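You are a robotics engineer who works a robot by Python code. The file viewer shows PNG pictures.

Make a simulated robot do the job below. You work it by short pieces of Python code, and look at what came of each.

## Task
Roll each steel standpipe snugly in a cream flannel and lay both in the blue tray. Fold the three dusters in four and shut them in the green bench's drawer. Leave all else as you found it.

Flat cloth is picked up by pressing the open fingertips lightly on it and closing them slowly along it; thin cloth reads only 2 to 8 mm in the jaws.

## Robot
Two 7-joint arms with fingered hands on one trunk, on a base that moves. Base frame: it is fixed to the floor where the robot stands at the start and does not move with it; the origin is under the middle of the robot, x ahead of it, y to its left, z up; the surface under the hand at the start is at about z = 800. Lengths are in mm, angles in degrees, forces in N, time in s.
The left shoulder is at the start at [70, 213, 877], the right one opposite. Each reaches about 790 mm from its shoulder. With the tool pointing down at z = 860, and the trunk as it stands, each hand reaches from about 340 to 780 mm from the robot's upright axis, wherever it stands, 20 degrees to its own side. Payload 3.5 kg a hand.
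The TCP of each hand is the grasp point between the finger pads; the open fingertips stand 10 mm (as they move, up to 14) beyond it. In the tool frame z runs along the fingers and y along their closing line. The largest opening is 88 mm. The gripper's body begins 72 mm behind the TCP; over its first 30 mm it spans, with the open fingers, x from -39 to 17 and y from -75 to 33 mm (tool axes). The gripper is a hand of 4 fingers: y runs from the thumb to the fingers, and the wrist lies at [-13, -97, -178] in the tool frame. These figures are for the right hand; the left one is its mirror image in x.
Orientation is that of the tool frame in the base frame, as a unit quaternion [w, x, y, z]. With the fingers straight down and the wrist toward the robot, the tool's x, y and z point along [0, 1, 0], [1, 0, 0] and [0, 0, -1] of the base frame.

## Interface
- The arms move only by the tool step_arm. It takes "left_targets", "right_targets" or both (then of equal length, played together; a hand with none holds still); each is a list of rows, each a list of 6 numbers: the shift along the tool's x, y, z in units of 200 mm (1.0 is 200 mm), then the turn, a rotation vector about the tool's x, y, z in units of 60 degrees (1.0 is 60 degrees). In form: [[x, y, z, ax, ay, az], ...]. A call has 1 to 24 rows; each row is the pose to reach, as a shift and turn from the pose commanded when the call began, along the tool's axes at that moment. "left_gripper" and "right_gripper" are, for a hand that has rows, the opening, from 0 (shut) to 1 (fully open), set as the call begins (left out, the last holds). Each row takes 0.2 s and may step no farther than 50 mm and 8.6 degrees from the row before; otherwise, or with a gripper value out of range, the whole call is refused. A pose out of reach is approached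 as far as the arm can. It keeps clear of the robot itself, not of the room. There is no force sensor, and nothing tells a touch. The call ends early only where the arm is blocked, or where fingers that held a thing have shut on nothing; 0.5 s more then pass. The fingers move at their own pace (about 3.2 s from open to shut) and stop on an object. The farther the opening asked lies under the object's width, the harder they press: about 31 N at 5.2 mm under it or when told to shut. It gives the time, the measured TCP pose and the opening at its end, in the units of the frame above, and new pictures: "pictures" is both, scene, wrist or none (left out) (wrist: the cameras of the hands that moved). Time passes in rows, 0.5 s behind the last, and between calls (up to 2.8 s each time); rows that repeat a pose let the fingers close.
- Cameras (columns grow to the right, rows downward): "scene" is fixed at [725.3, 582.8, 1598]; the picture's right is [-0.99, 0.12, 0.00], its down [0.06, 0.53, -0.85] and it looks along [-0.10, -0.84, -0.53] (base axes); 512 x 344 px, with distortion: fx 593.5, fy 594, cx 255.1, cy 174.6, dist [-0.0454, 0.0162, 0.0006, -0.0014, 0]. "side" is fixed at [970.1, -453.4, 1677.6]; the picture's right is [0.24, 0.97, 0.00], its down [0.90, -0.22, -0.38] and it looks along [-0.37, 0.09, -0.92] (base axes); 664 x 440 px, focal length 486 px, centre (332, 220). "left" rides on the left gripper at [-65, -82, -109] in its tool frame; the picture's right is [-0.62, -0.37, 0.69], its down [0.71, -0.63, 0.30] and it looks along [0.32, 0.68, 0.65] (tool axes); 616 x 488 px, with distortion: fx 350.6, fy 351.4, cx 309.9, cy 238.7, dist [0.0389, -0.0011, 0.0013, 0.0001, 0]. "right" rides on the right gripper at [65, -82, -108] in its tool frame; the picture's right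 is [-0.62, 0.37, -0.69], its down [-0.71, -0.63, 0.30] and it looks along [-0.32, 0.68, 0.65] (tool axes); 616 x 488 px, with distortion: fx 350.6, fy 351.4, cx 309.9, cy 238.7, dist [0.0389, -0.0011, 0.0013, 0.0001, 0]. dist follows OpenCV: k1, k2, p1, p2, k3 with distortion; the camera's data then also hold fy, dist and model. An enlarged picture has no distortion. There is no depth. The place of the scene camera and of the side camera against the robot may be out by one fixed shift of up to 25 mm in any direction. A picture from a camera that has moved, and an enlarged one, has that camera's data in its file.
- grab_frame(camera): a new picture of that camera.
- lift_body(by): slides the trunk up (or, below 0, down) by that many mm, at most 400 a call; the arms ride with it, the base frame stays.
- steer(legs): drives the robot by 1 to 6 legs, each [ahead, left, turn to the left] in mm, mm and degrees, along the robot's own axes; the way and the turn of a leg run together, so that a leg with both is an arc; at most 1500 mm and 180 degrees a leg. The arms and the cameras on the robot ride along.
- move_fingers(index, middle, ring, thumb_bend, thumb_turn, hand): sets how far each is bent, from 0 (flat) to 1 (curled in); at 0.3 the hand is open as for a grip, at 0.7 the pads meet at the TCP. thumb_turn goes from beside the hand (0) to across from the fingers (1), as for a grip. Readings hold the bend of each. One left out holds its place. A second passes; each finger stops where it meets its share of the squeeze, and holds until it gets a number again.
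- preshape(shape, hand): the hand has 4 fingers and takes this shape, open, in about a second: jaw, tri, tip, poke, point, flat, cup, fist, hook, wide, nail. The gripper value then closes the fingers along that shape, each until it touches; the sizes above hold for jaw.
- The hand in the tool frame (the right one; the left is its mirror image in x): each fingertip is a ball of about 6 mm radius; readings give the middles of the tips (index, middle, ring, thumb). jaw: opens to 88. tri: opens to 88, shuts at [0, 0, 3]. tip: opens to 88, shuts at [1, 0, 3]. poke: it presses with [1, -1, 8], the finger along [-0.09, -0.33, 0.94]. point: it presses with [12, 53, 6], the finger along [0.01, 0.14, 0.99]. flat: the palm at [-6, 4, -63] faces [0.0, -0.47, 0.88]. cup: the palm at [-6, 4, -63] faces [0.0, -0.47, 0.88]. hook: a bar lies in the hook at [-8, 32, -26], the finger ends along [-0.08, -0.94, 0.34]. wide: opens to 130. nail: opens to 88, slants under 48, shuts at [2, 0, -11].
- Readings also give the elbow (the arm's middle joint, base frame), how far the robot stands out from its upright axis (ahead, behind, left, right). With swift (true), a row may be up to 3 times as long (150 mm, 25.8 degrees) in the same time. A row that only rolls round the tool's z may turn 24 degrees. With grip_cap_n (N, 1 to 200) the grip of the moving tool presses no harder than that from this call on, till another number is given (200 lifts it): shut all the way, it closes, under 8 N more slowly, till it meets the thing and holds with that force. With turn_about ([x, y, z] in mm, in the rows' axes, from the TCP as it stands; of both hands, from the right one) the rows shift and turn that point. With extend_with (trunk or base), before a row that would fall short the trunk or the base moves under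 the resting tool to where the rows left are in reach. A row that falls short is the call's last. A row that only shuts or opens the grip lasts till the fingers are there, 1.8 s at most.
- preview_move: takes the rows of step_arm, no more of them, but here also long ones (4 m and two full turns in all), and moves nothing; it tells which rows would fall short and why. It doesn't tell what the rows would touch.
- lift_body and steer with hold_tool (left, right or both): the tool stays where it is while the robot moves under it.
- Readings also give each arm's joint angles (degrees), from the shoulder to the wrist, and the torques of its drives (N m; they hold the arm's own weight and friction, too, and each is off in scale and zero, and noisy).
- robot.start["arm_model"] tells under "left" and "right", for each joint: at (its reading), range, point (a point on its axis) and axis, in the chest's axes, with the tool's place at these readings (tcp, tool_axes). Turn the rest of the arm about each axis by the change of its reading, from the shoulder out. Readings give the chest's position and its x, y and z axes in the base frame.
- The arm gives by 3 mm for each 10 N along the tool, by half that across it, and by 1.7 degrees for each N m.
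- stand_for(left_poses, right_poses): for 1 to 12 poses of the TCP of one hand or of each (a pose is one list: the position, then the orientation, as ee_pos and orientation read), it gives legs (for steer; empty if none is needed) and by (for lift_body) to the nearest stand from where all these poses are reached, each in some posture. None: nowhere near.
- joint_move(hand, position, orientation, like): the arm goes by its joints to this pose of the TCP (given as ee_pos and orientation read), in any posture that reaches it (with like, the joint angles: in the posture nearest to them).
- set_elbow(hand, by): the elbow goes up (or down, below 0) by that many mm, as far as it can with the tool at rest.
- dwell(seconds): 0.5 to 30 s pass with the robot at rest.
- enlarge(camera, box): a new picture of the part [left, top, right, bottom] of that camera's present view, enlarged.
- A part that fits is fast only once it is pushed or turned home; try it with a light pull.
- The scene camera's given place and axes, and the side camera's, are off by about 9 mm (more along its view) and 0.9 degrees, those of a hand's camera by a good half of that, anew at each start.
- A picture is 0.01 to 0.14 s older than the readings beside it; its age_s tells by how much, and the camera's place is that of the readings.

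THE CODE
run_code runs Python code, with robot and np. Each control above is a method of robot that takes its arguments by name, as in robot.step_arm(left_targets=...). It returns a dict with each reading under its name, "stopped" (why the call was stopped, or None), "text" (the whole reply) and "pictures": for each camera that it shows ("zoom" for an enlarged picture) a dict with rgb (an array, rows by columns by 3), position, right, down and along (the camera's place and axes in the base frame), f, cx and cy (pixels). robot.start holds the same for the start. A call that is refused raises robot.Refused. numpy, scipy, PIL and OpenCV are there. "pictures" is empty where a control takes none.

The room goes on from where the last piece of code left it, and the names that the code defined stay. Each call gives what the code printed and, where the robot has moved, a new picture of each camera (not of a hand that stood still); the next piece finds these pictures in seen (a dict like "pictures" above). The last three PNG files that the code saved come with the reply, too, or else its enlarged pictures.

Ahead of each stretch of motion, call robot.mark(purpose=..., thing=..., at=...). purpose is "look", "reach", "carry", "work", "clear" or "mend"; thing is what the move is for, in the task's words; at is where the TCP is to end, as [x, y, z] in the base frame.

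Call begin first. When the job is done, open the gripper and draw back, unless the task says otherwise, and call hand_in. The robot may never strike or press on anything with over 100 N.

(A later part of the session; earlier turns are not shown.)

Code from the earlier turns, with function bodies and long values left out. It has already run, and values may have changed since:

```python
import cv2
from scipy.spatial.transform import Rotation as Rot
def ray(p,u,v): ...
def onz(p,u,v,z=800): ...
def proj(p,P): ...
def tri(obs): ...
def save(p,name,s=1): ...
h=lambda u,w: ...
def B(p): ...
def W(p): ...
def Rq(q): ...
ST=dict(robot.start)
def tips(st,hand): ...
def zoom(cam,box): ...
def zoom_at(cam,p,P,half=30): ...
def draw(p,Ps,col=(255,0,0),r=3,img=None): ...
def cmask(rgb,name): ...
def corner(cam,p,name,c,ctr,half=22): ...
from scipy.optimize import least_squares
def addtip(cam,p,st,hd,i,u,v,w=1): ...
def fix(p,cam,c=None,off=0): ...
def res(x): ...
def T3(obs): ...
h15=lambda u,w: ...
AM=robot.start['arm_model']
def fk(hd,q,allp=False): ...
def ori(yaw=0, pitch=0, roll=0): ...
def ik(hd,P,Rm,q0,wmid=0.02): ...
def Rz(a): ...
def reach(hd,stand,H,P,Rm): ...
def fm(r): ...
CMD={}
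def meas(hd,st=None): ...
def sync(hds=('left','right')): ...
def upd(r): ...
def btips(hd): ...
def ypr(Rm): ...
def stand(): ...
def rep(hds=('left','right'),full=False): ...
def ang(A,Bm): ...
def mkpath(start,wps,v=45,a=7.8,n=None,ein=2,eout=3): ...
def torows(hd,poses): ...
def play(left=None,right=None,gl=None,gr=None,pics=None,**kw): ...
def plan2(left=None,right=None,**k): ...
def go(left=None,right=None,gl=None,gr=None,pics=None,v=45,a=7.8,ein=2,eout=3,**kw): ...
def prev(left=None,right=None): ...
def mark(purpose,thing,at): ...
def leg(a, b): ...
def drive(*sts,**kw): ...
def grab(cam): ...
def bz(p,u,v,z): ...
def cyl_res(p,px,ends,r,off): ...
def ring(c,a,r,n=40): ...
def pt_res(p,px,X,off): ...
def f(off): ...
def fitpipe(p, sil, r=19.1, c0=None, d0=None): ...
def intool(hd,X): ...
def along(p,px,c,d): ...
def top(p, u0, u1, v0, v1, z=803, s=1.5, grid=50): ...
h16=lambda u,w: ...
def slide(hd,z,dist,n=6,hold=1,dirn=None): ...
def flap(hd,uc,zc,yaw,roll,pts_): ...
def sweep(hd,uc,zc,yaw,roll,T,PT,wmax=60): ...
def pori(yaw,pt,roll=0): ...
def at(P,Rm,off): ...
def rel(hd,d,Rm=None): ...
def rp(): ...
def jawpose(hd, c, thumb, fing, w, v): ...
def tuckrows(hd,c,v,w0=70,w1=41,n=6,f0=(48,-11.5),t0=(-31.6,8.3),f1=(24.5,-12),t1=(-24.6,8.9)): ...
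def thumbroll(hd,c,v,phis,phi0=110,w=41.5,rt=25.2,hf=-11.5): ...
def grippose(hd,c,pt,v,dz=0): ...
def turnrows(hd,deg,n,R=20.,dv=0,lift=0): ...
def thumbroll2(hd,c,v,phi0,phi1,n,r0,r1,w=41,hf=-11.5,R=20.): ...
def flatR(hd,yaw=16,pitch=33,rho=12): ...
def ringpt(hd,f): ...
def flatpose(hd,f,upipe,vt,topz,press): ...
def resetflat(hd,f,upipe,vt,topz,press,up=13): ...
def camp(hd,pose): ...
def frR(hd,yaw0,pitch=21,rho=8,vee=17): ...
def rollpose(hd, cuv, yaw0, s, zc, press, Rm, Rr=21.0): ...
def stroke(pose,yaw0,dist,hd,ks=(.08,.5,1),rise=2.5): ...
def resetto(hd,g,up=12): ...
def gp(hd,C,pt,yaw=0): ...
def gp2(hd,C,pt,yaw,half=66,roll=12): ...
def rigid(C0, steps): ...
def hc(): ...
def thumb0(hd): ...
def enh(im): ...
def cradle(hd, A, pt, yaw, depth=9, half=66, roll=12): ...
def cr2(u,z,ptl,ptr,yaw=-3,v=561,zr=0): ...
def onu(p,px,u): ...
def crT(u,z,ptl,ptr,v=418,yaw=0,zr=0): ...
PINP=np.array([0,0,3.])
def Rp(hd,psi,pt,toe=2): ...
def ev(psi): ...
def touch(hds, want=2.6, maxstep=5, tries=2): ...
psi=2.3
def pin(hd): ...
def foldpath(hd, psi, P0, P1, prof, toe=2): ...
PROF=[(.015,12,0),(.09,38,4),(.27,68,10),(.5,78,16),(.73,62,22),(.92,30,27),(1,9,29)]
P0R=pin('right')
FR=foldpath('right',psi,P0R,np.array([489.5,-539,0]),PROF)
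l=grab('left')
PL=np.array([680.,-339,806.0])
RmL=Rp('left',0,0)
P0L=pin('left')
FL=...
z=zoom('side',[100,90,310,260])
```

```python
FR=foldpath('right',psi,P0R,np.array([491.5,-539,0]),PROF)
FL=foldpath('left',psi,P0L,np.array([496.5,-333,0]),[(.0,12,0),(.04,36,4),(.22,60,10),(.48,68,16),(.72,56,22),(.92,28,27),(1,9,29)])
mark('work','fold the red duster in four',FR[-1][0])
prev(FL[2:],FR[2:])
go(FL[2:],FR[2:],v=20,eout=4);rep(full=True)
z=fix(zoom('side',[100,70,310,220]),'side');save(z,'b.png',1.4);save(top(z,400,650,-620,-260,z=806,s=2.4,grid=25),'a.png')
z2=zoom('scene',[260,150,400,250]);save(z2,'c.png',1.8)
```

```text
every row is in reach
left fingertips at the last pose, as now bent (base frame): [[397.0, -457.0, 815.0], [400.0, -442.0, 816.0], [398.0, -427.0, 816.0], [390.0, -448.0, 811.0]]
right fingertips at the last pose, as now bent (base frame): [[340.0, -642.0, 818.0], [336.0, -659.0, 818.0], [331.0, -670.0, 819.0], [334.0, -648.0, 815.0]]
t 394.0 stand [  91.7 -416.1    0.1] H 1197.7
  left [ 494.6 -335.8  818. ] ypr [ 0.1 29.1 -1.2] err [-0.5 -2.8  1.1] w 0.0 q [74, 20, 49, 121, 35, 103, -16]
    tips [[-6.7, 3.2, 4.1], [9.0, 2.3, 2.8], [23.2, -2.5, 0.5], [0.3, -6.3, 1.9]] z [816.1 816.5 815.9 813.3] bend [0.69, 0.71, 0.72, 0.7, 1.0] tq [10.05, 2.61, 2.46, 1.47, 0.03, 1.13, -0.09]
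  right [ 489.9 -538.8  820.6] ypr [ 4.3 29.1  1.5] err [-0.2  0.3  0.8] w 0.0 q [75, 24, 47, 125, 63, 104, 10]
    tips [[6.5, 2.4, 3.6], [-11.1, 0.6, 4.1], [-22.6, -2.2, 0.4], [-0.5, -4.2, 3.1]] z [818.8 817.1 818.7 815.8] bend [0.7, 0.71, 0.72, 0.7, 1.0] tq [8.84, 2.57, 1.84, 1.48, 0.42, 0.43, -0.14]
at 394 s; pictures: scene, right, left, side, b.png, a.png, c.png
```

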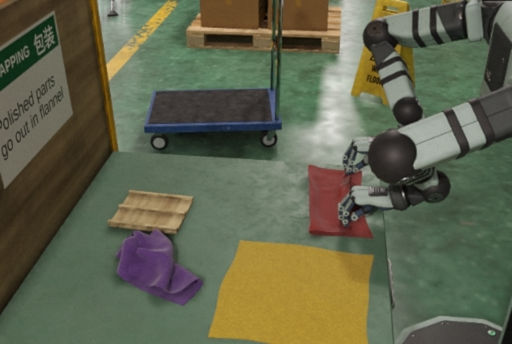

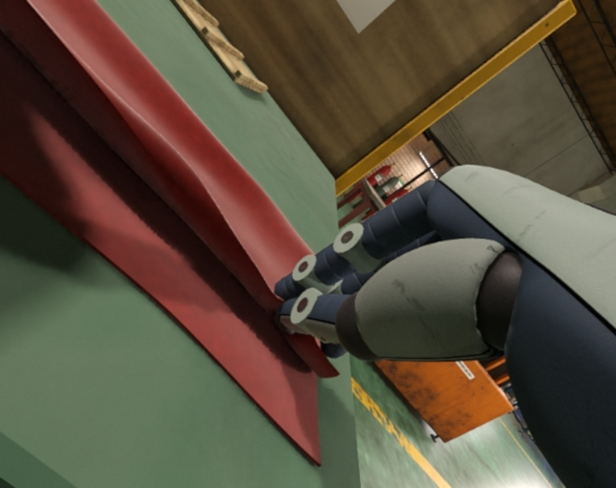

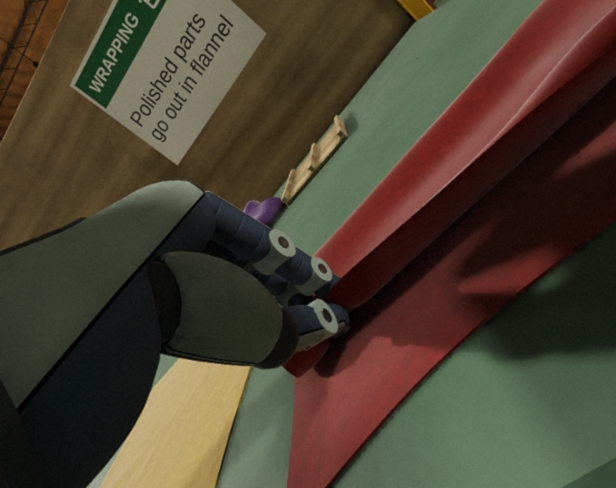

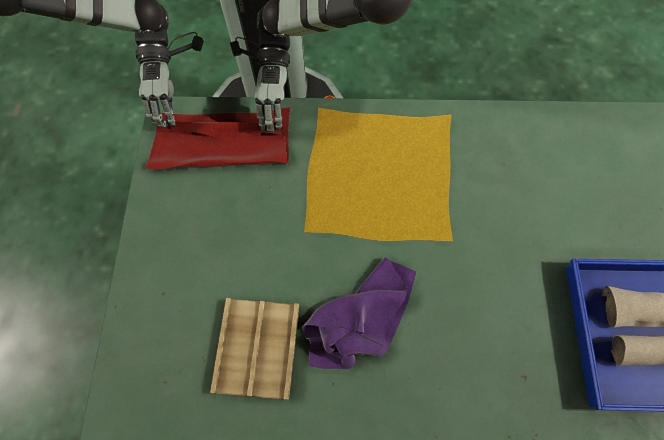

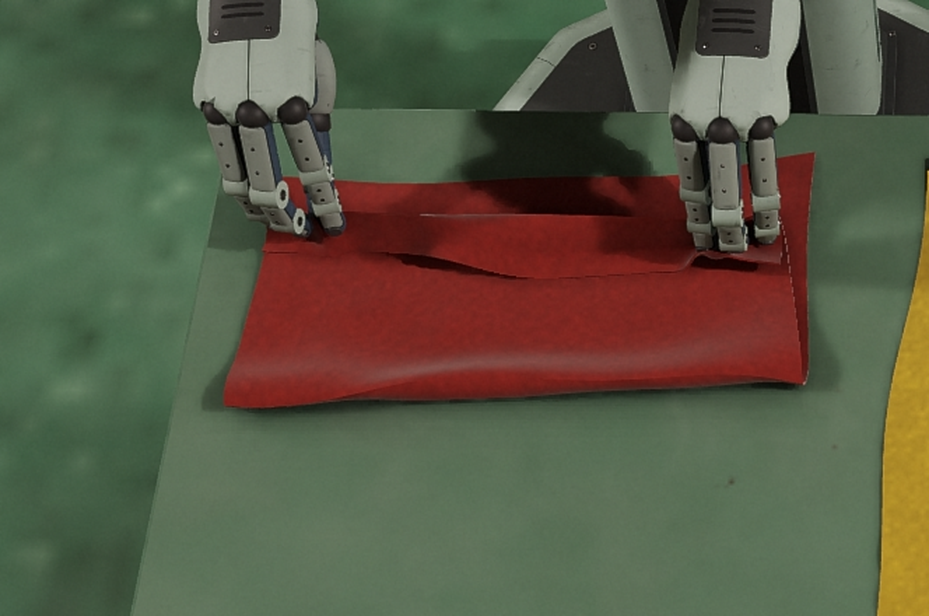

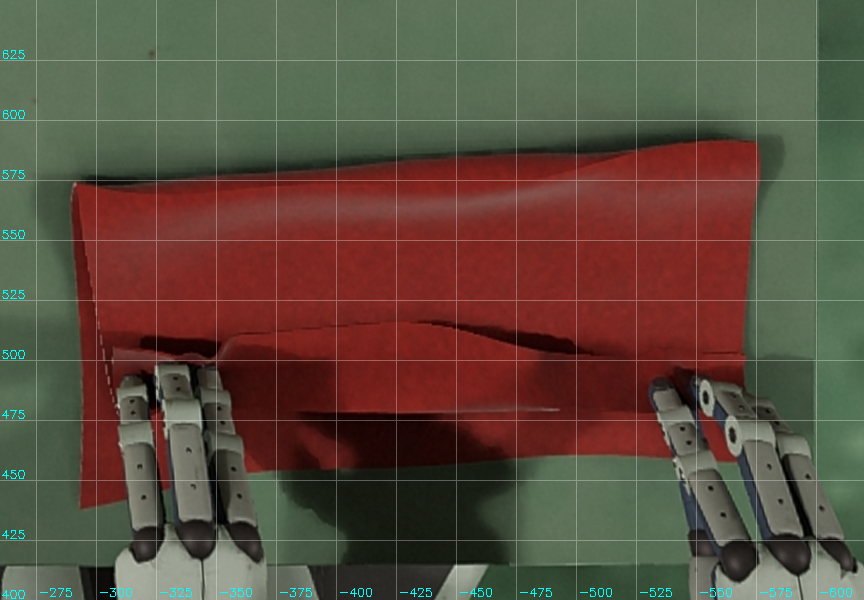

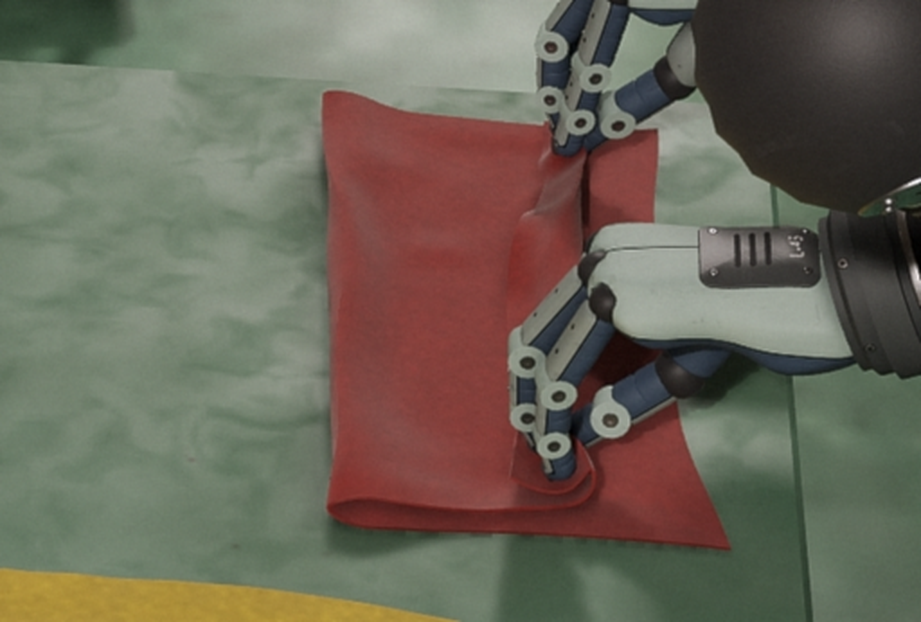

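```python
TS=[(0,0),(-1,0),(-4,-.5),(-9,-1.5),(-16,-3),(-24,-4),(-32,-4.3),(-40,-4.3),(-48,-4),(-55,-1),(-59,10),(-60,26)]
PS=[26,21,16,11,6,3,1,0,0,0,0,0]
def release(hd,psi,T=TS,PT_=PS,wmax=28,dv=0,dz=0,toe=2):
    p,Rm=CMD[hd];f0=p+Rm@np.array([0,6.,3]);out=[];e=ev(psi);s=Rz(psi)@np.array([0,1.,0])
    for i,((du,dzz),pt) in enumerate(zip(T,PT_)):
        R2=Rp(hd,psi,pt,toe);w=min(wmax,5.5*(i+1))
        out.append((f0+e*du+s*dv*min(1,i/4)+[0,0,dzz+dz*min(1,i/4)]-R2@np.array([0,6+w/2,3.]),R2))
    return out
RLs=release('left',psi,dv=5);RRs=release('right',psi,dv=0)
print([ (g[0]+g[1]@np.array([0,6+min(28,5.5*(i+1))/2,3.]))[[0,2]].round(1).tolist() for i,g in enumerate(RRs)])
print([ (g[0]+g[1]@np.array([0,-6.5-min(28,5.5*(i+1))/2,3.]))[[0,2]].round(1).tolist() for i,g in enumerate(RRs)])
prev(RLs,RRs)
play(RLs,RRs,gl=28,gr=28);rep(full=True)
z=fix(zoom('side',[100,70,310,220]),'side');save(top(z,400,650,-620,-260,z=806,s=2.4,grid=25),'a.png')
z2=zoom('scene',[280,150,420,250]);save(z2,'c.png',1.8)
```

```text
[[496.7, 820.1], [495.7, 820.1], [492.7, 819.6], [487.7, 818.6], [480.7, 817.1], [472.8, 816.1], [464.8, 815.8], [456.8, 815.8], [448.8, 816.1], [441.8, 819.1], [437.8, 830.1], [436.8, 846.1]]
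[[480.6, 812.2], [473.9, 811.7], [464.9, 811.6], [454.0, 812.0], [441.1, 812.9], [432.4, 814.0], [424.4, 815.1], [416.4, 815.8], [408.4, 816.1], [401.4, 819.1], [397.4, 830.1], [396.4, 846.1]]
every row is in reach
left fingertips at the last pose, as now bent (base frame): [[325.0, -436.0, 842.0], [328.0, -421.0, 843.0], [327.0, -406.0, 845.0], [318.0, -426.0, 844.0]]
right fingertips at the last pose, as now bent (base frame): [[267.0, -627.0, 846.0], [263.0, -643.0, 845.0], [258.0, -655.0, 848.0], [260.0, -633.0, 846.0]]
t 397.7 stand [  91.7 -416.1    0.1] H 1197.4
  left [ 421.2 -331.   846.8] ypr [ 0.2  0.1 -2. ] err [-0.4 -0.6  0.6] w 29.3 q [18, 40, 116, 139, 10, 94, -99]
    tips [[-4.3, 20.0, 2.9], [9.5, 19.1, 2.7], [23.1, 19.5, 0.2], [0.1, -20.9, 2.1]] z [844.1 843.8 845.8 844.7] bend [0.57, 0.57, 0.57, 0.57, 1.0] tq [5.84, 3.35, 3.4, 5.09, -0.56, -0.14, 0.05]
  right [ 417.3 -543.9  849.9] ypr [ 4.3 -0.2  1.9] err [ 0.4 -1.3  0.8] w 28.7 q [101, 0, 36, 144, 77, 61, 56]
    tips [[5.3, 20.1, 3.1], [-8.6, 20.2, 3.0], [-22.5, 21.0, 1.8], [-0.5, -21.4, 2.3]] z [846.9 846.5 847.3 847.7] bend [0.57, 0.58, 0.57, 0.57, 1.0] tq [9.03, 0.25, 1.92, 1.94, 0.68, 0.39, 0.08]
at 398 s; pictures: scene, right, left, side, a.png, c.png
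```

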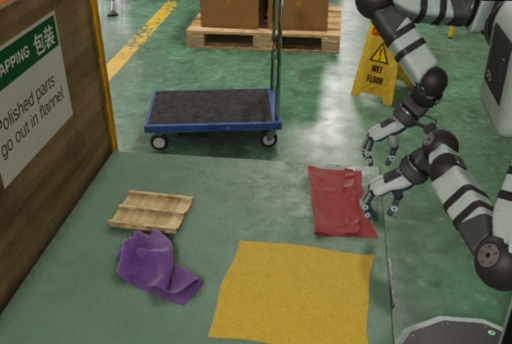

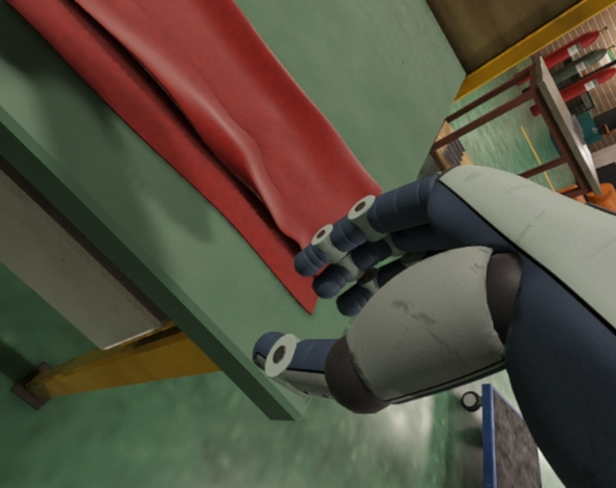

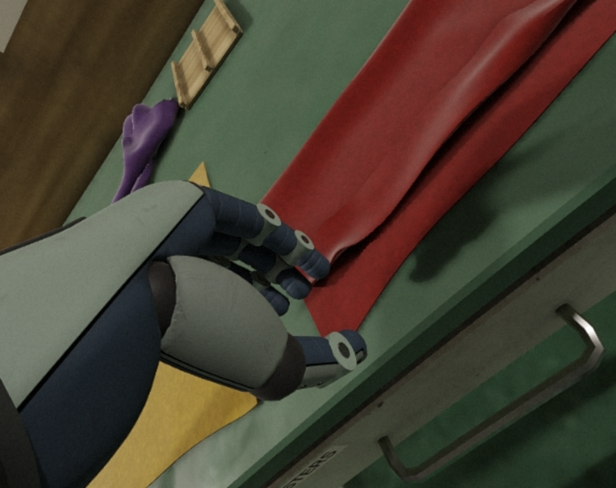

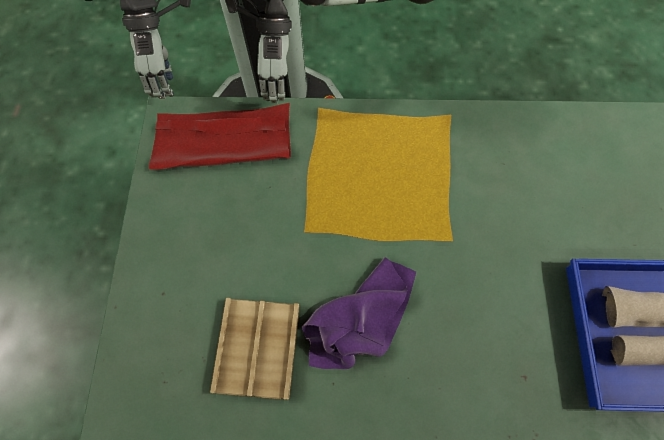

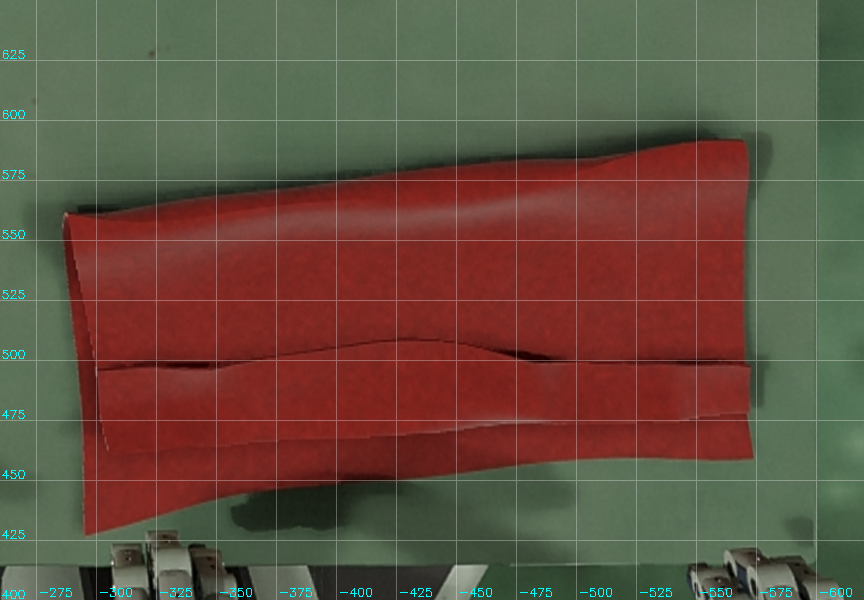

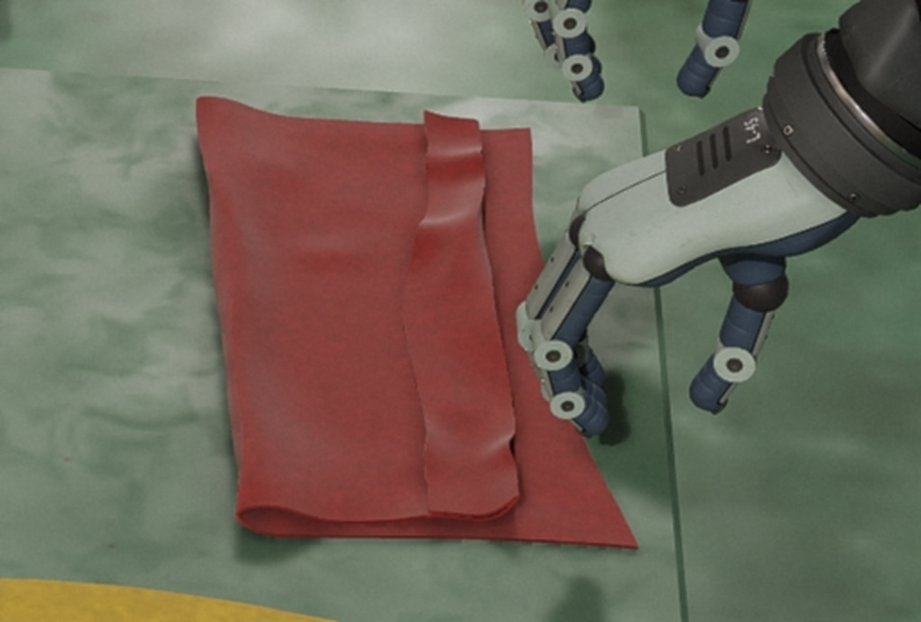

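```python
lD=grab('left');rD=grab('right')   # kept for the drawer
RmL=Rp('left',5,0);RmR=Rp('right',5,0)
PL=np.array([531.,-335,807]);PR=np.array([547.,-530,809.8])
Lw=[(PL+[-25,0,36],RmL),(PL+[0,0,16],RmL),(PL,RmL)];Rw=[(PR+[-25,0,36],RmR),(PR+[0,0,16],RmR),(PR,RmR)]
L2=[(PL+[-88,-3,0],Rp('left',1,0))];R2=[(PR+[-102,-4,0],Rp('right',1,0))]
prev(Lw+L2,Rw+R2)
mark('mend','the red duster',R2[0][0])
go(Lw,Rw,v=22);rep(full=True)
go(L2,R2,v=16);rep(full=True)
z=fix(zoom('side',[100,60,310,210]),'side');save(z,'a.png',1.4)
z2=zoom('scene',[300,150,440,250]);save(z2,'c.png',1.8)
```

```text
every row is in reach
left fingertips at the last pose, as now bent (base frame): [[360.0, -452.0, 804.0], [364.0, -438.0, 804.0], [368.0, -425.0, 806.0], [322.0, -436.0, 805.0]]
right fingertips at the last pose, as now bent (base frame): [[314.0, -630.0, 807.0], [312.0, -644.0, 807.0], [309.0, -658.0, 808.0], [273.0, -627.0, 808.0]]
t 400.1 stand [  91.7 -416.1    0.1] H 1197.8
  left [ 530.5 -337.1  810. ] ypr [ 2.8  0.3 -2. ] err [-0.5 -2.1  3. ] w 29.6 q [16, 27, 130, 116, -1, 82, -122]
    tips [[-4.3, 20.0, 2.9], [9.5, 19.1, 2.7], [23.1, 19.5, 0.2], [0.1, -20.9, 2.1]] z [807.4 807.1 809.1 807.8] bend [0.57, 0.58, 0.57, 0.57, 1.0] tq [5.29, 1.01, 2.8, 3.32, -0.16, -0.14, -0.03]
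  right [ 546.4 -531.2  811.7] ypr [7.3 0.1 1.9] err [-0.6 -1.2  1.9] w 28.7 q [101, 22, 37, 115, 28, 44, -19]
    tips [[5.3, 20.1, 3.1], [-9.1, 18.8, 2.5], [-22.5, 21.0, 1.8], [-0.5, -21.4, 2.3]] z [808.8 808.9 809.2 809.3] bend [0.57, 0.58, 0.57, 0.57, 1.0] tq [9.97, 0.02, 3.3, 0.16, -0.22, 0.03, -0.03]
t 402.3 stand [  91.7 -416.1    0.1] H 1198.5
  left [ 444.3 -338.9  810.5] ypr [-1.   0.2 -2.2] err [ 1.3 -0.9  3.5] w 29.1 q [29, 41, 102, 130, -1, 86, -100]
    tips [[-4.3, 20.0, 2.9], [9.8, 19.5, 2.3], [23.1, 19.5, 0.2], [-0.1, -22.6, 2.2]] z [807.8 807.9 809.5 808.2] bend [0.57, 0.58, 0.57, 0.56, 1.0] tq [4.75, 3.79, 1.29, 2.69, -0.05, 0.06, 0.07]
  right [ 446.1 -535.   811.2] ypr [3.  0.4 2.1] err [ 1.1 -1.   1.4] w 28.1 q [94, 16, 42, 132, 60, 63, 20]
    tips [[5.0, 19.5, 2.7], [-9.5, 20.2, 3.1], [-22.5, 21.0, 1.8], [-0.5, -21.4, 2.3]] z [808.8 807.9 808.7 808.8] bend [0.58, 0.58, 0.57, 0.56, 1.0] tq [8.34, 0.03, 2.3, 1.44, 0.07, -0.23, 0.02]
at 403 s; pictures: scene, right, left, side, a.png, c.png
```

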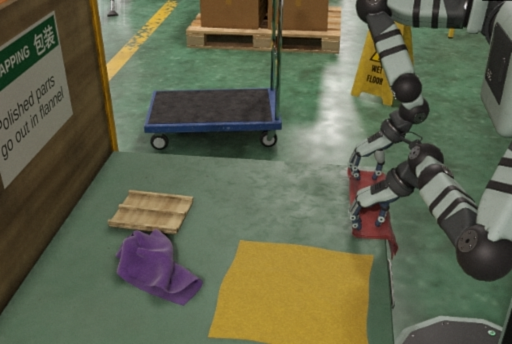

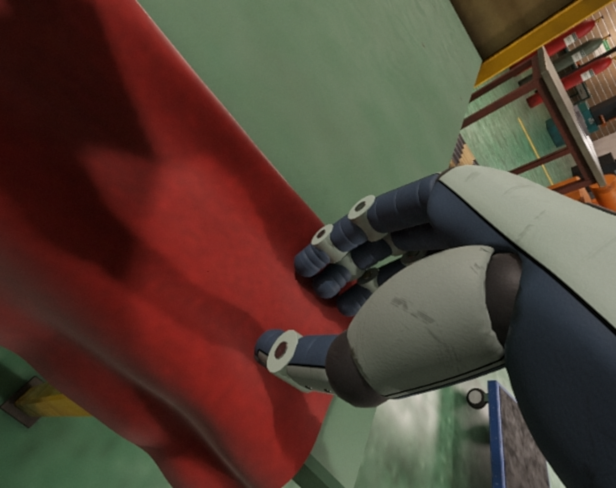

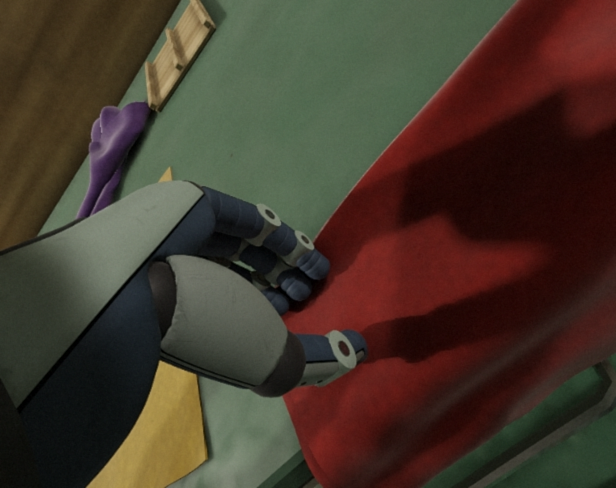

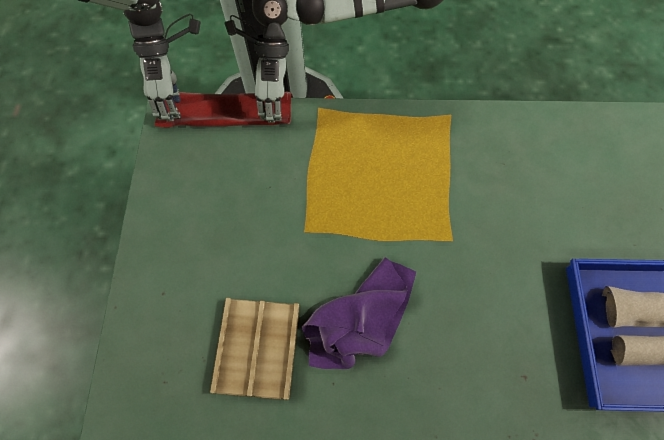

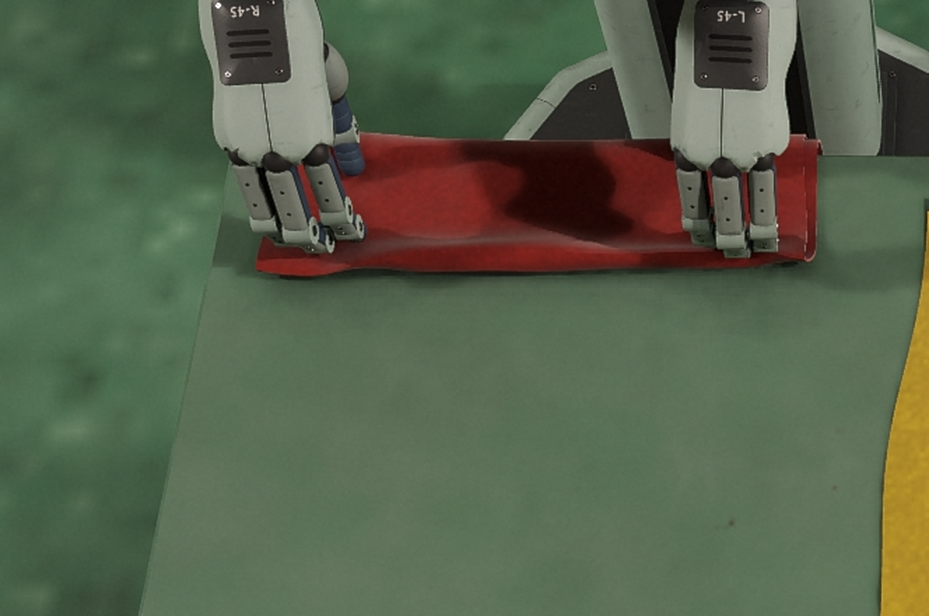

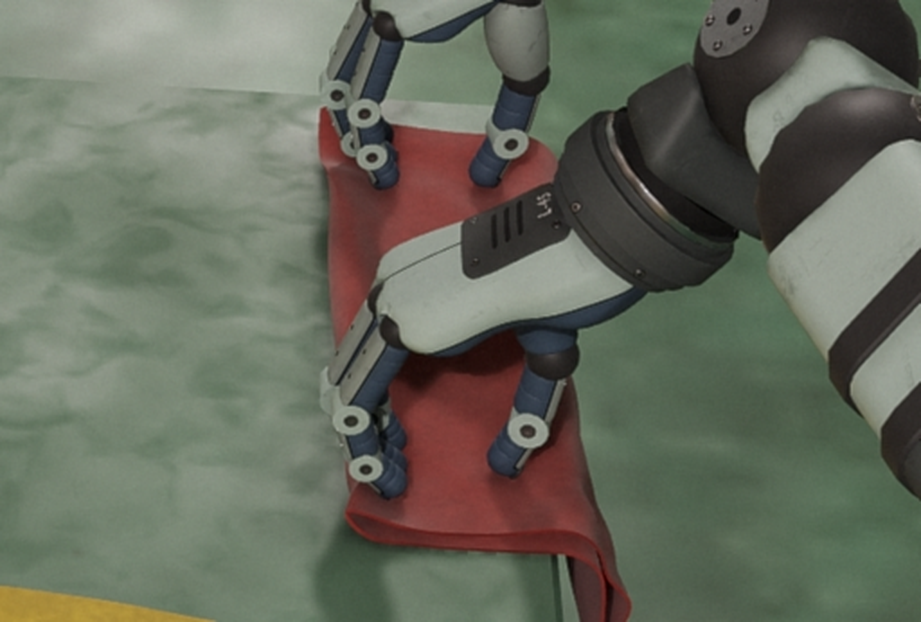

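```python
go([rel('left',[86,0,.5])],[rel('right',[86,0,0])],v=16)
mark('clear','the red duster',CMD['right'][0]+[40,0,110])
go([rel('left',[0,0,30]),(np.array([590,-310,925.]),Rp('left',0,0))],[rel('right',[0,0,30]),(np.array([590,-520,925.]),Rp('right',0,0))],v=35)
rep()
z=fix(zoom('side',[100,70,310,220]),'side');save(top(z,400,650,-620,-260,z=806,s=2.4,grid=25),'a.png')
z2=zoom('scene',[280,150,420,250]);save(z2,'c.png',1.8)
```

```text
t 410.6 stand [  91.6 -416.1    0.1] H 1198.3
  left [ 588.3 -313.1  926.1] ypr [-1.8  0.2 -1.9] err [-1.7 -3.1  1.1] w 28.9 q [22, 12, 147, 118, -28, 98, -173]
  right [ 589.6 -521.2  925.1] ypr [2.2 0.  2. ] err [-0.4 -1.2  0.1] w 28.3 q [116, 23, 48, 117, 47, 28, -5]
at 411 s; pictures: scene, right, left, side, a.png, c.png
```

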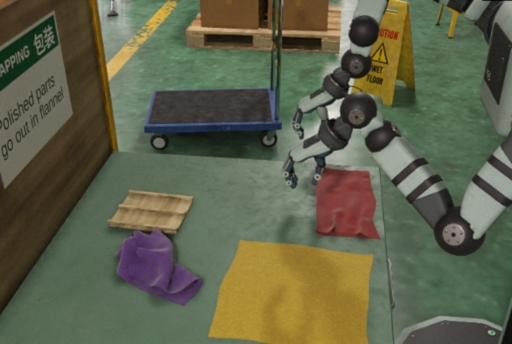

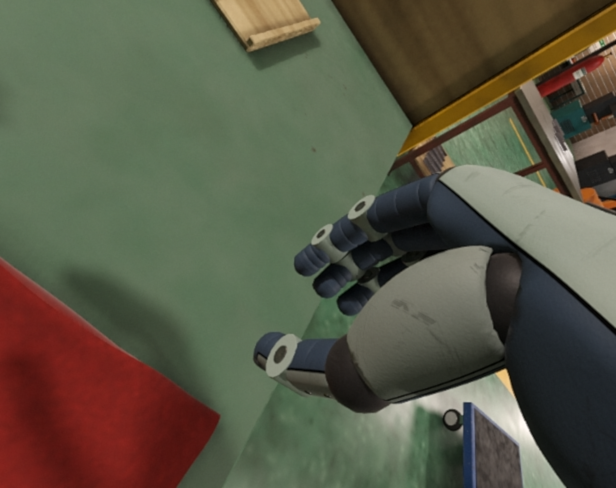

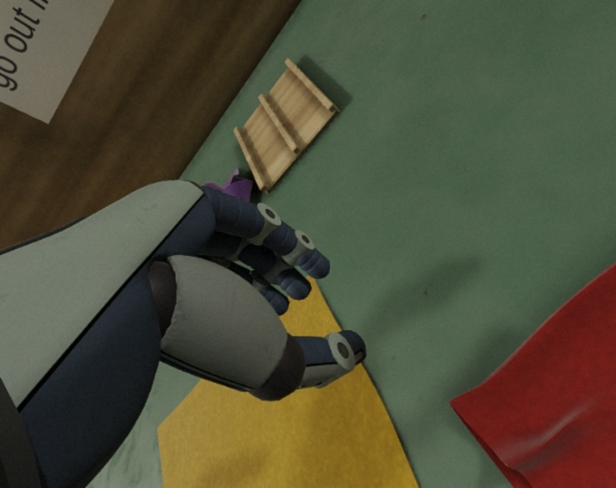

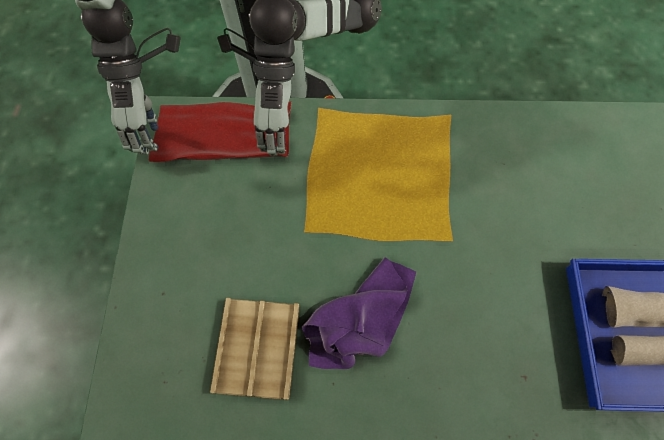

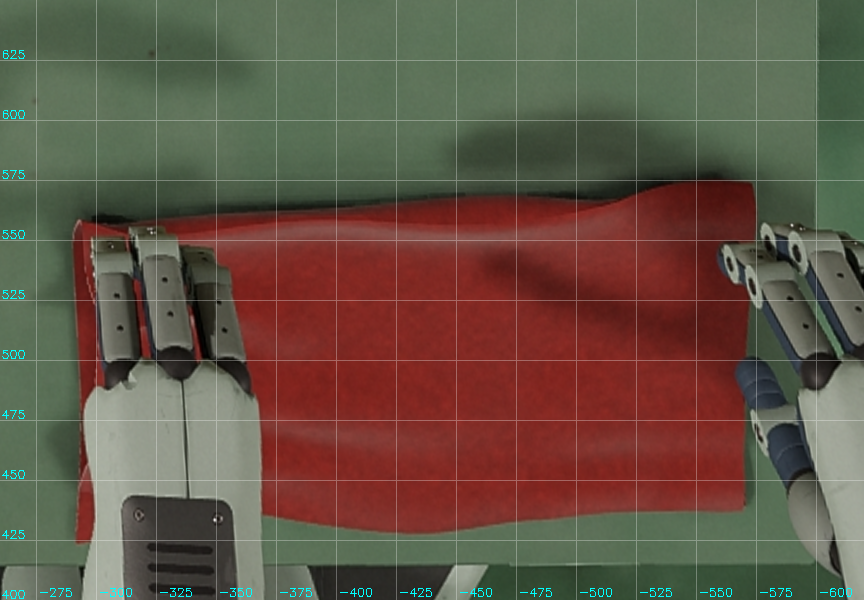

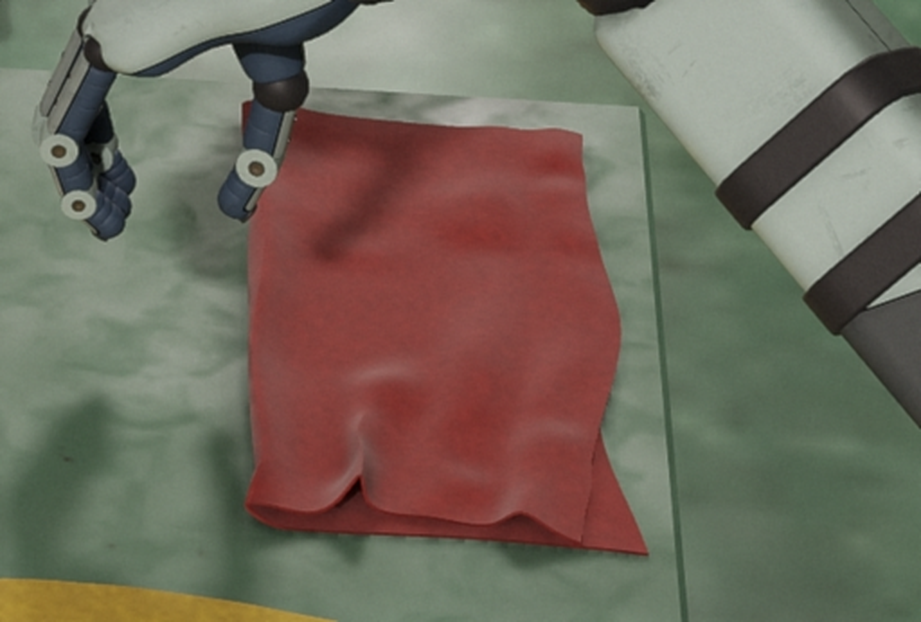

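```python
def front(p,u,v0,v1,z0,z1,s=2,grid=25):
    zs=z1-(np.arange(int((z1-z0)*s))+.5)/s; vs=v1-(np.arange(int((v1-v0)*s))+.5)/s
    Z,V=np.meshgrid(zs,vs,indexing='ij');P=W(np.stack([np.full(Z.size,u),V.ravel(),Z.ravel()],1))
    px=proj(p,P).astype(np.float32);dep=(P-p['position'])@p['along'];px[dep<20]=-10
    im=enh(cv2.remap(p['rgb'],px[:,0].reshape(Z.shape),px[:,1].reshape(Z.shape),cv2.INTER_CUBIC));ov=im.copy()
    for z_ in np.arange(np.ceil(z0/grid)*grid,z1,grid): y=int((z1-z_)*s);cv2.line(ov,(0,y),(im.shape[1],y),(255,255,255),1)
    for v in np.arange(np.ceil(v0/grid)*grid,v1,grid): x_=int((v1-v)*s);cv2.line(ov,(x_,0),(x_,im.shape[0]),(255,255,255),1)
    im=cv2.addWeighted(ov,.25,im,.75,0)
    for z_ in np.arange(np.ceil(z0/grid)*grid,z1,grid): cv2.putText(im,str(int(z_)),(1,int((z1-z_)*s)-2),0,.4,(0,255,255),1)
    for v in np.arange(np.ceil(v0/grid)*grid,v1,2*grid): cv2.putText(im,str(int(v)),(int((v1-v)*s)+2,im.shape[0]-4),0,.4,(0,255,255),1)
    return im
print(B(lD['position']),B(rD['position']))
save(np.vstack([front(lD,415,-620,-150,590,820),front(rD,415,-620,-150,590,820)]),'a.png')
save(np.hstack([enh(lD['rgb']),enh(rD['rgb'])]),'b.png')
z=fix(zoom('side',[290,90,470,255]),'side');save(top(z,410,770,-280,80,z=804,s=2.4,grid=25),'c.png')
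```

```text
[ 337.4 -392.7  960.1] [ 336.2 -492.   953.5]
at 411 s; pictures: a.png, b.png, c.png
```

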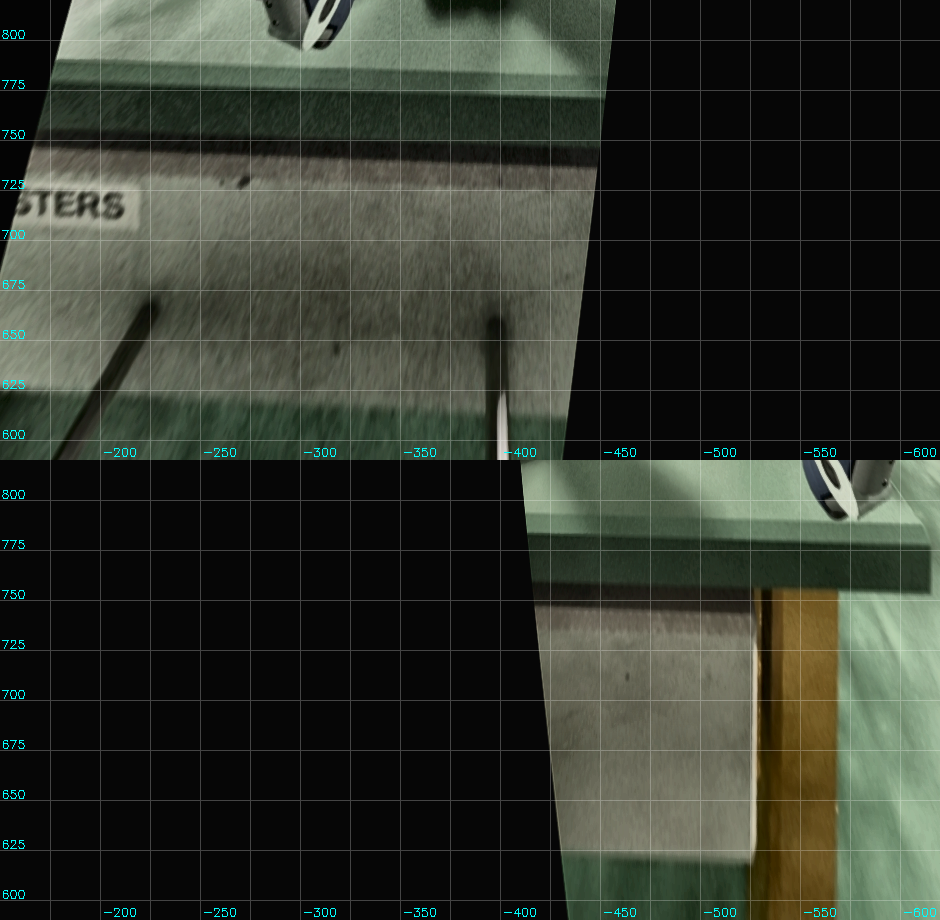

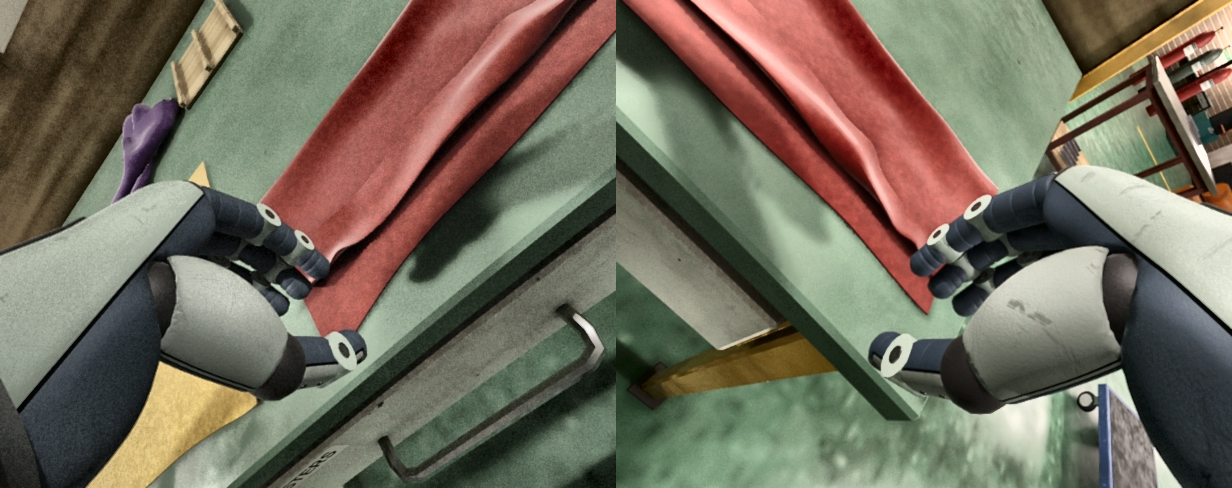

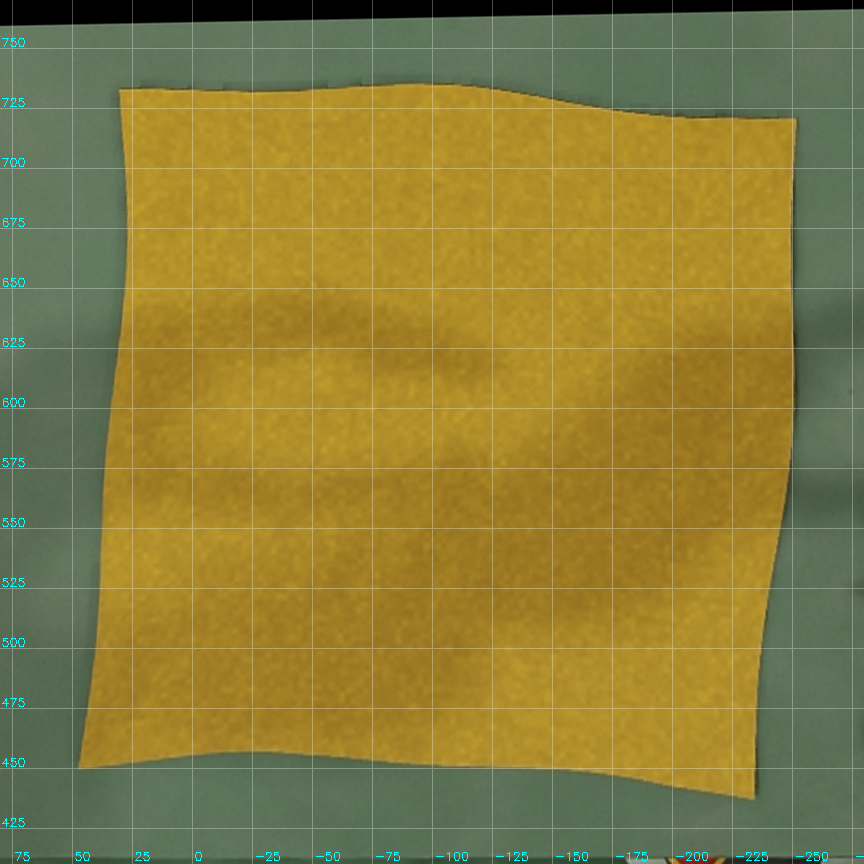

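```python
print(B(ST['left_elbow']),B(ST['right_elbow']))
mark('reach','the yellow duster',[590,-8,810])
r=upd(robot.set_elbow(hand='left',by=260));rep();print(B(ST['left_elbow']))
r=drive((5,-95,0));print(r['stopped']);rep()
```

```text
[ 295.6 -155.7  938. ] [ 423.5 -721.9 1305. ]
t 411.0 stand [  91.6 -416.1    0.1] H 1198.3
  left [ 589.2 -314.   925.9] ypr [-1.8  0.2 -1.9] err [-0.8 -4.   0.9] w 28.9 q [22, 12, 147, 118, -28, 98, -173]
  right [ 589.6 -521.2  925. ] ypr [2.2 0.1 2.1] err [-0.4 -1.2  0. ] w 28.3 q [116, 23, 48, 117, 47, 28, -5]
[ 295.6 -155.7  938. ]
None
t 413.7 stand [   5.2 -102.9    0. ] H 1198.2
  left [499.2  -2.6 925.8] ypr [-2.   0.4 -1.8] err [0. 0. 0.] w 28.9 q [22, 12, 147, 118, -28, 98, -173]
  right [ 499.3 -209.5  925.1] ypr [2.  0.1 2.1] err [0. 0. 0.] w 28.3 q [116, 23, 48, 117, 47, 28, -4]
at 414 s; pictures: scene, right, left, side
```

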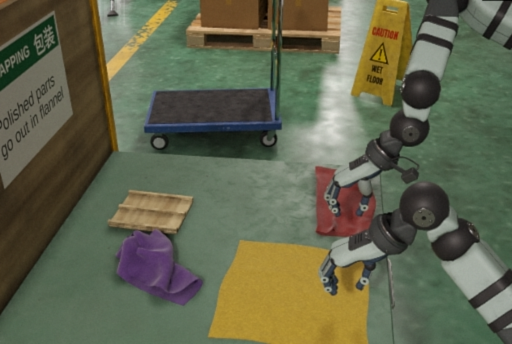

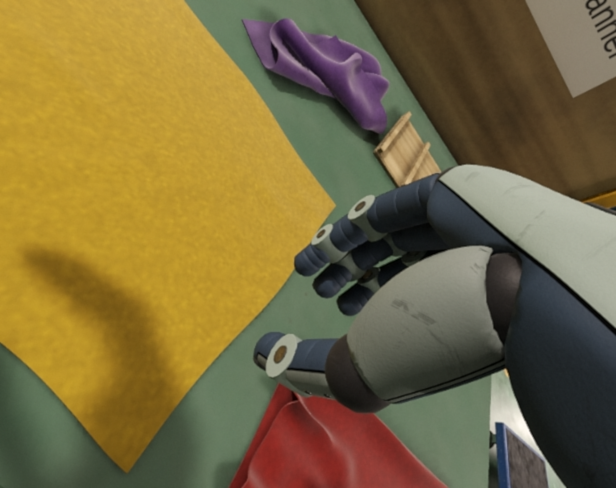

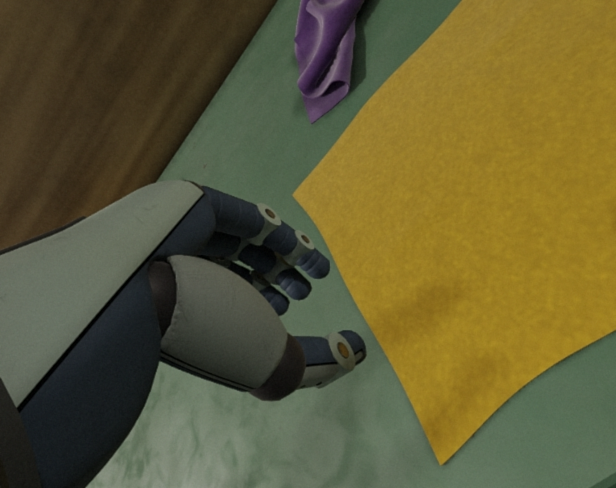

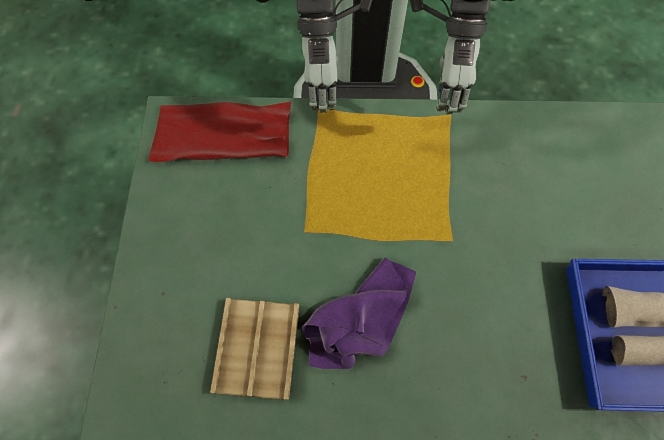

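```python
psi=-2.9
hovL=(np.array([585.,-6,900]),Rp('left',psi,0))
q1,e,m=reach('left',stand(),1199,*hovL);q0=np.array(ST['left_joint angles']);print(q0,q1)
for k in np.linspace(0,1,9):
    o=fk('left',q0+(q1-q0)*k);print(round(k,2),(o[0]+[stand()[0],stand()[1],1199]).round(0),ypr(o[1]).round(0))
```

```text
[  22.3   12.1  146.9  117.9  -27.5   98.1 -172.7] [104.2  20.7  53.2  91.4  40.8  20.3 -25.6]
0.0 [497.  -1. 929.] [-2.  1. -2.]
0.12 [536. -66. 975.] [-4. 14. -2.]
0.25 [ 550. -134. 1008.] [-10.  26.  -4.]
0.38 [ 546. -192. 1018.] [-17.  33.  -6.]
0.5 [ 535. -227. 1001.] [-25.  33.  -6.]
0.62 [ 530. -227.  965.] [-30.  28.  -7.]
0.75 [ 538. -187.  924.] [-30.  19.  -7.]
0.88 [ 560. -110.  898.] [-21.   8.  -5.]
1.0 [585.  -6. 900.] [-5.  0. -2.]
at 414 s; pictures: none, as the robot has not moved
```

```python
def ikq(hd,P,Rm,qs,j,val):
    lo,hi=np.array(AM[hd]['range']).T;st=stand();Ms=Rz(st[2]);Pl=Ms.T@(np.array(P)-[st[0],st[1],ST['chest position'][2]]);Rl=Ms.T@Rm
    def f(q):
        p,r=fk(hd,q);return np.r_[p-Pl,Rot.from_matrix(r@Rl.T).as_rotvec()*200,(q[j]-val)*2]
    s=least_squares(f,np.clip(qs,lo+.5,hi-.5),bounds=(lo,hi));return s.x,np.linalg.norm(s.fun)
p0,R0_=CMD['left'];qs=q0.copy();path=[q0]
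for k,val in zip(np.linspace(0,1,13)[1:],np.linspace(-172,-30,13)[1:]):
    P=p0+(hovL[0]-p0)*k;qs,e=ikq('left',P,hovL[1],qs,6,val);path.append(qs);print(qs.round(0),round(e,2),(fk('left',qs,True)[2][3]+[5,-103,1199]).round(0))
def exc(a,b):
    ps=np.array([fk('left',a+(b-a)*k)[0] for k in np.linspace(0,1,9)]);return (ps[4]-(ps[0]+ps[-1])/2).round(0)
print(exc(path[0],path[6]),exc(path[6],path[12]),exc(path[0],path[4]),exc(path[4],path[8]),exc(path[8],path[12]),exc(path[0],path[8]))
```

```text
[  23.   12.  147.  116.  -16.   96. -163.] 16.61 [209. 157. 939.]
[  23.   13.  147.  115.   -6.   95. -152.] 25.1 [211. 161. 941.]
[  24.   14.  147.  113.    5.   93. -141.] 32.59 [214. 166. 944.]
[  25.   15.  147.  112.   17.   89. -129.] 38.59 [220. 173. 948.]
[  28.   17.  147.  109.   31.   85. -115.] 42.15 [228. 184. 956.]
[ 32.  20. 147. 105.  48.  77. -98.] 40.94 [245. 198. 973.]
[ 40.  22. 147.  98.  67.  67. -82.] 30.88 [ 274.  205. 1001.]
[ 45.  20. 147.  93.  78.  64. -73.] 15.32 [ 292.  197. 1018.]
[ 49.  19. 145.  90.  84.  63. -66.] 0.0 [ 305.  193. 1032.]
[ 66.  28. 116.  90.  72.  47. -54.] 0.0 [ 327.  228. 1098.]
[ 84.  29.  87.  91.  59.  34. -42.] 0.0 [ 343.  231. 1170.]
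[100.  24.  61.  91.  45.  23. -30.] 0.0 [ 352.  207. 1234.]
[21. -1. 17.] [ -25. -130.   16.] [5. 2. 4.] [ 21. -15.   7.] [-14. -91.  17.] [ 47. -18.  29.]
at 414 s; pictures: none, as the robot has not moved
```

```python
for val in(-62,-54,-46):
    q1,e=ikq('left',hovL[0]+[0,10,15],hovL[1],path[10],6,val);print(q1.round(0),e)
    for k in np.linspace(0,1,7):
        o=fk('left',q0+(q1-q0)*k);P_=o[0]+[5,-103,1199];print('   ',P_.round(0),ypr(o[1]).round(0),(P_+o[1]@np.array([-65,-82,-109])).round(0))
print(camp('right',CMD['right']))
```

```text
[ 61.  26. 128.  86.  75.  51. -62.] 6.999700199693471e-13
    [497.  -2. 929.] [-2.  1. -2.] [ 412.  -60. 1039.]
    [543. -13. 949.] [-2. 10.  2.] [ 442.  -80. 1040.]
    [577. -32. 962.] [-4. 17.  3.] [ 464.  -96. 1039.]
    [598. -49. 962.] [-8. 19.  3.] [ 477. -104. 1035.]
    [605. -52. 950.] [-10.  17.   1.] [ 485.  -99. 1028.]
    [601. -35. 931.] [-10.  10.  -1.] [ 491.  -81. 1025.]
    [585.   4. 916.] [-5. -0. -2.] [ 498.  -50. 1027.]
[ 70.  29. 112.  88.  69.  42. -54.] 1.4104459174362153e-11
    [497.  -2. 929.] [-2.  1. -2.] [ 412.  -60. 1039.]
    [546. -25. 957.] [-3. 12.  2.] [ 441.  -89. 1045.]
    [579. -56. 975.] [-7. 20.  3.] [ 458. -112. 1046.]
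    [596. -80. 975.] [-12.  24.   2.] [ 467. -123. 1040.]
    [601. -82. 958.] [-15.  20.   1.] [ 474. -117. 1031.]
    [597. -54. 933.] [-13.  12.  -1.] [ 483.  -91. 1025.]
    [585.   4. 916.] [-5. -0. -2.] [ 498.  -50. 1027.]
[ 81.  31.  94.  89.  62.  34. -46.] 1.2632899583800242e-11
    [497.  -2. 929.] [-2.  1. -2.] [ 412.  -60. 1039.]
    [548. -41. 967.] [-4. 14.  1.] [ 437. -100. 1051.]
    [577. -85. 991.] [-10.  24.   2.] [ 449. -133. 1054.]
    [ 589. -117.  988.] [-16.  27.   1.] [ 452. -147. 1046.]
    [ 591. -117.  964.] [-20.  23.  -0.] [ 458. -137. 1032.]
    [590. -75. 933.] [-17.  13.  -2.] [ 473. -103. 1024.]
    [585.   4. 916.] [-5.  0. -2.] [ 498.  -50. 1027.]
[ 415.  -151.5 1035.3]
at 414 s; pictures: none, as the robot has not moved
```

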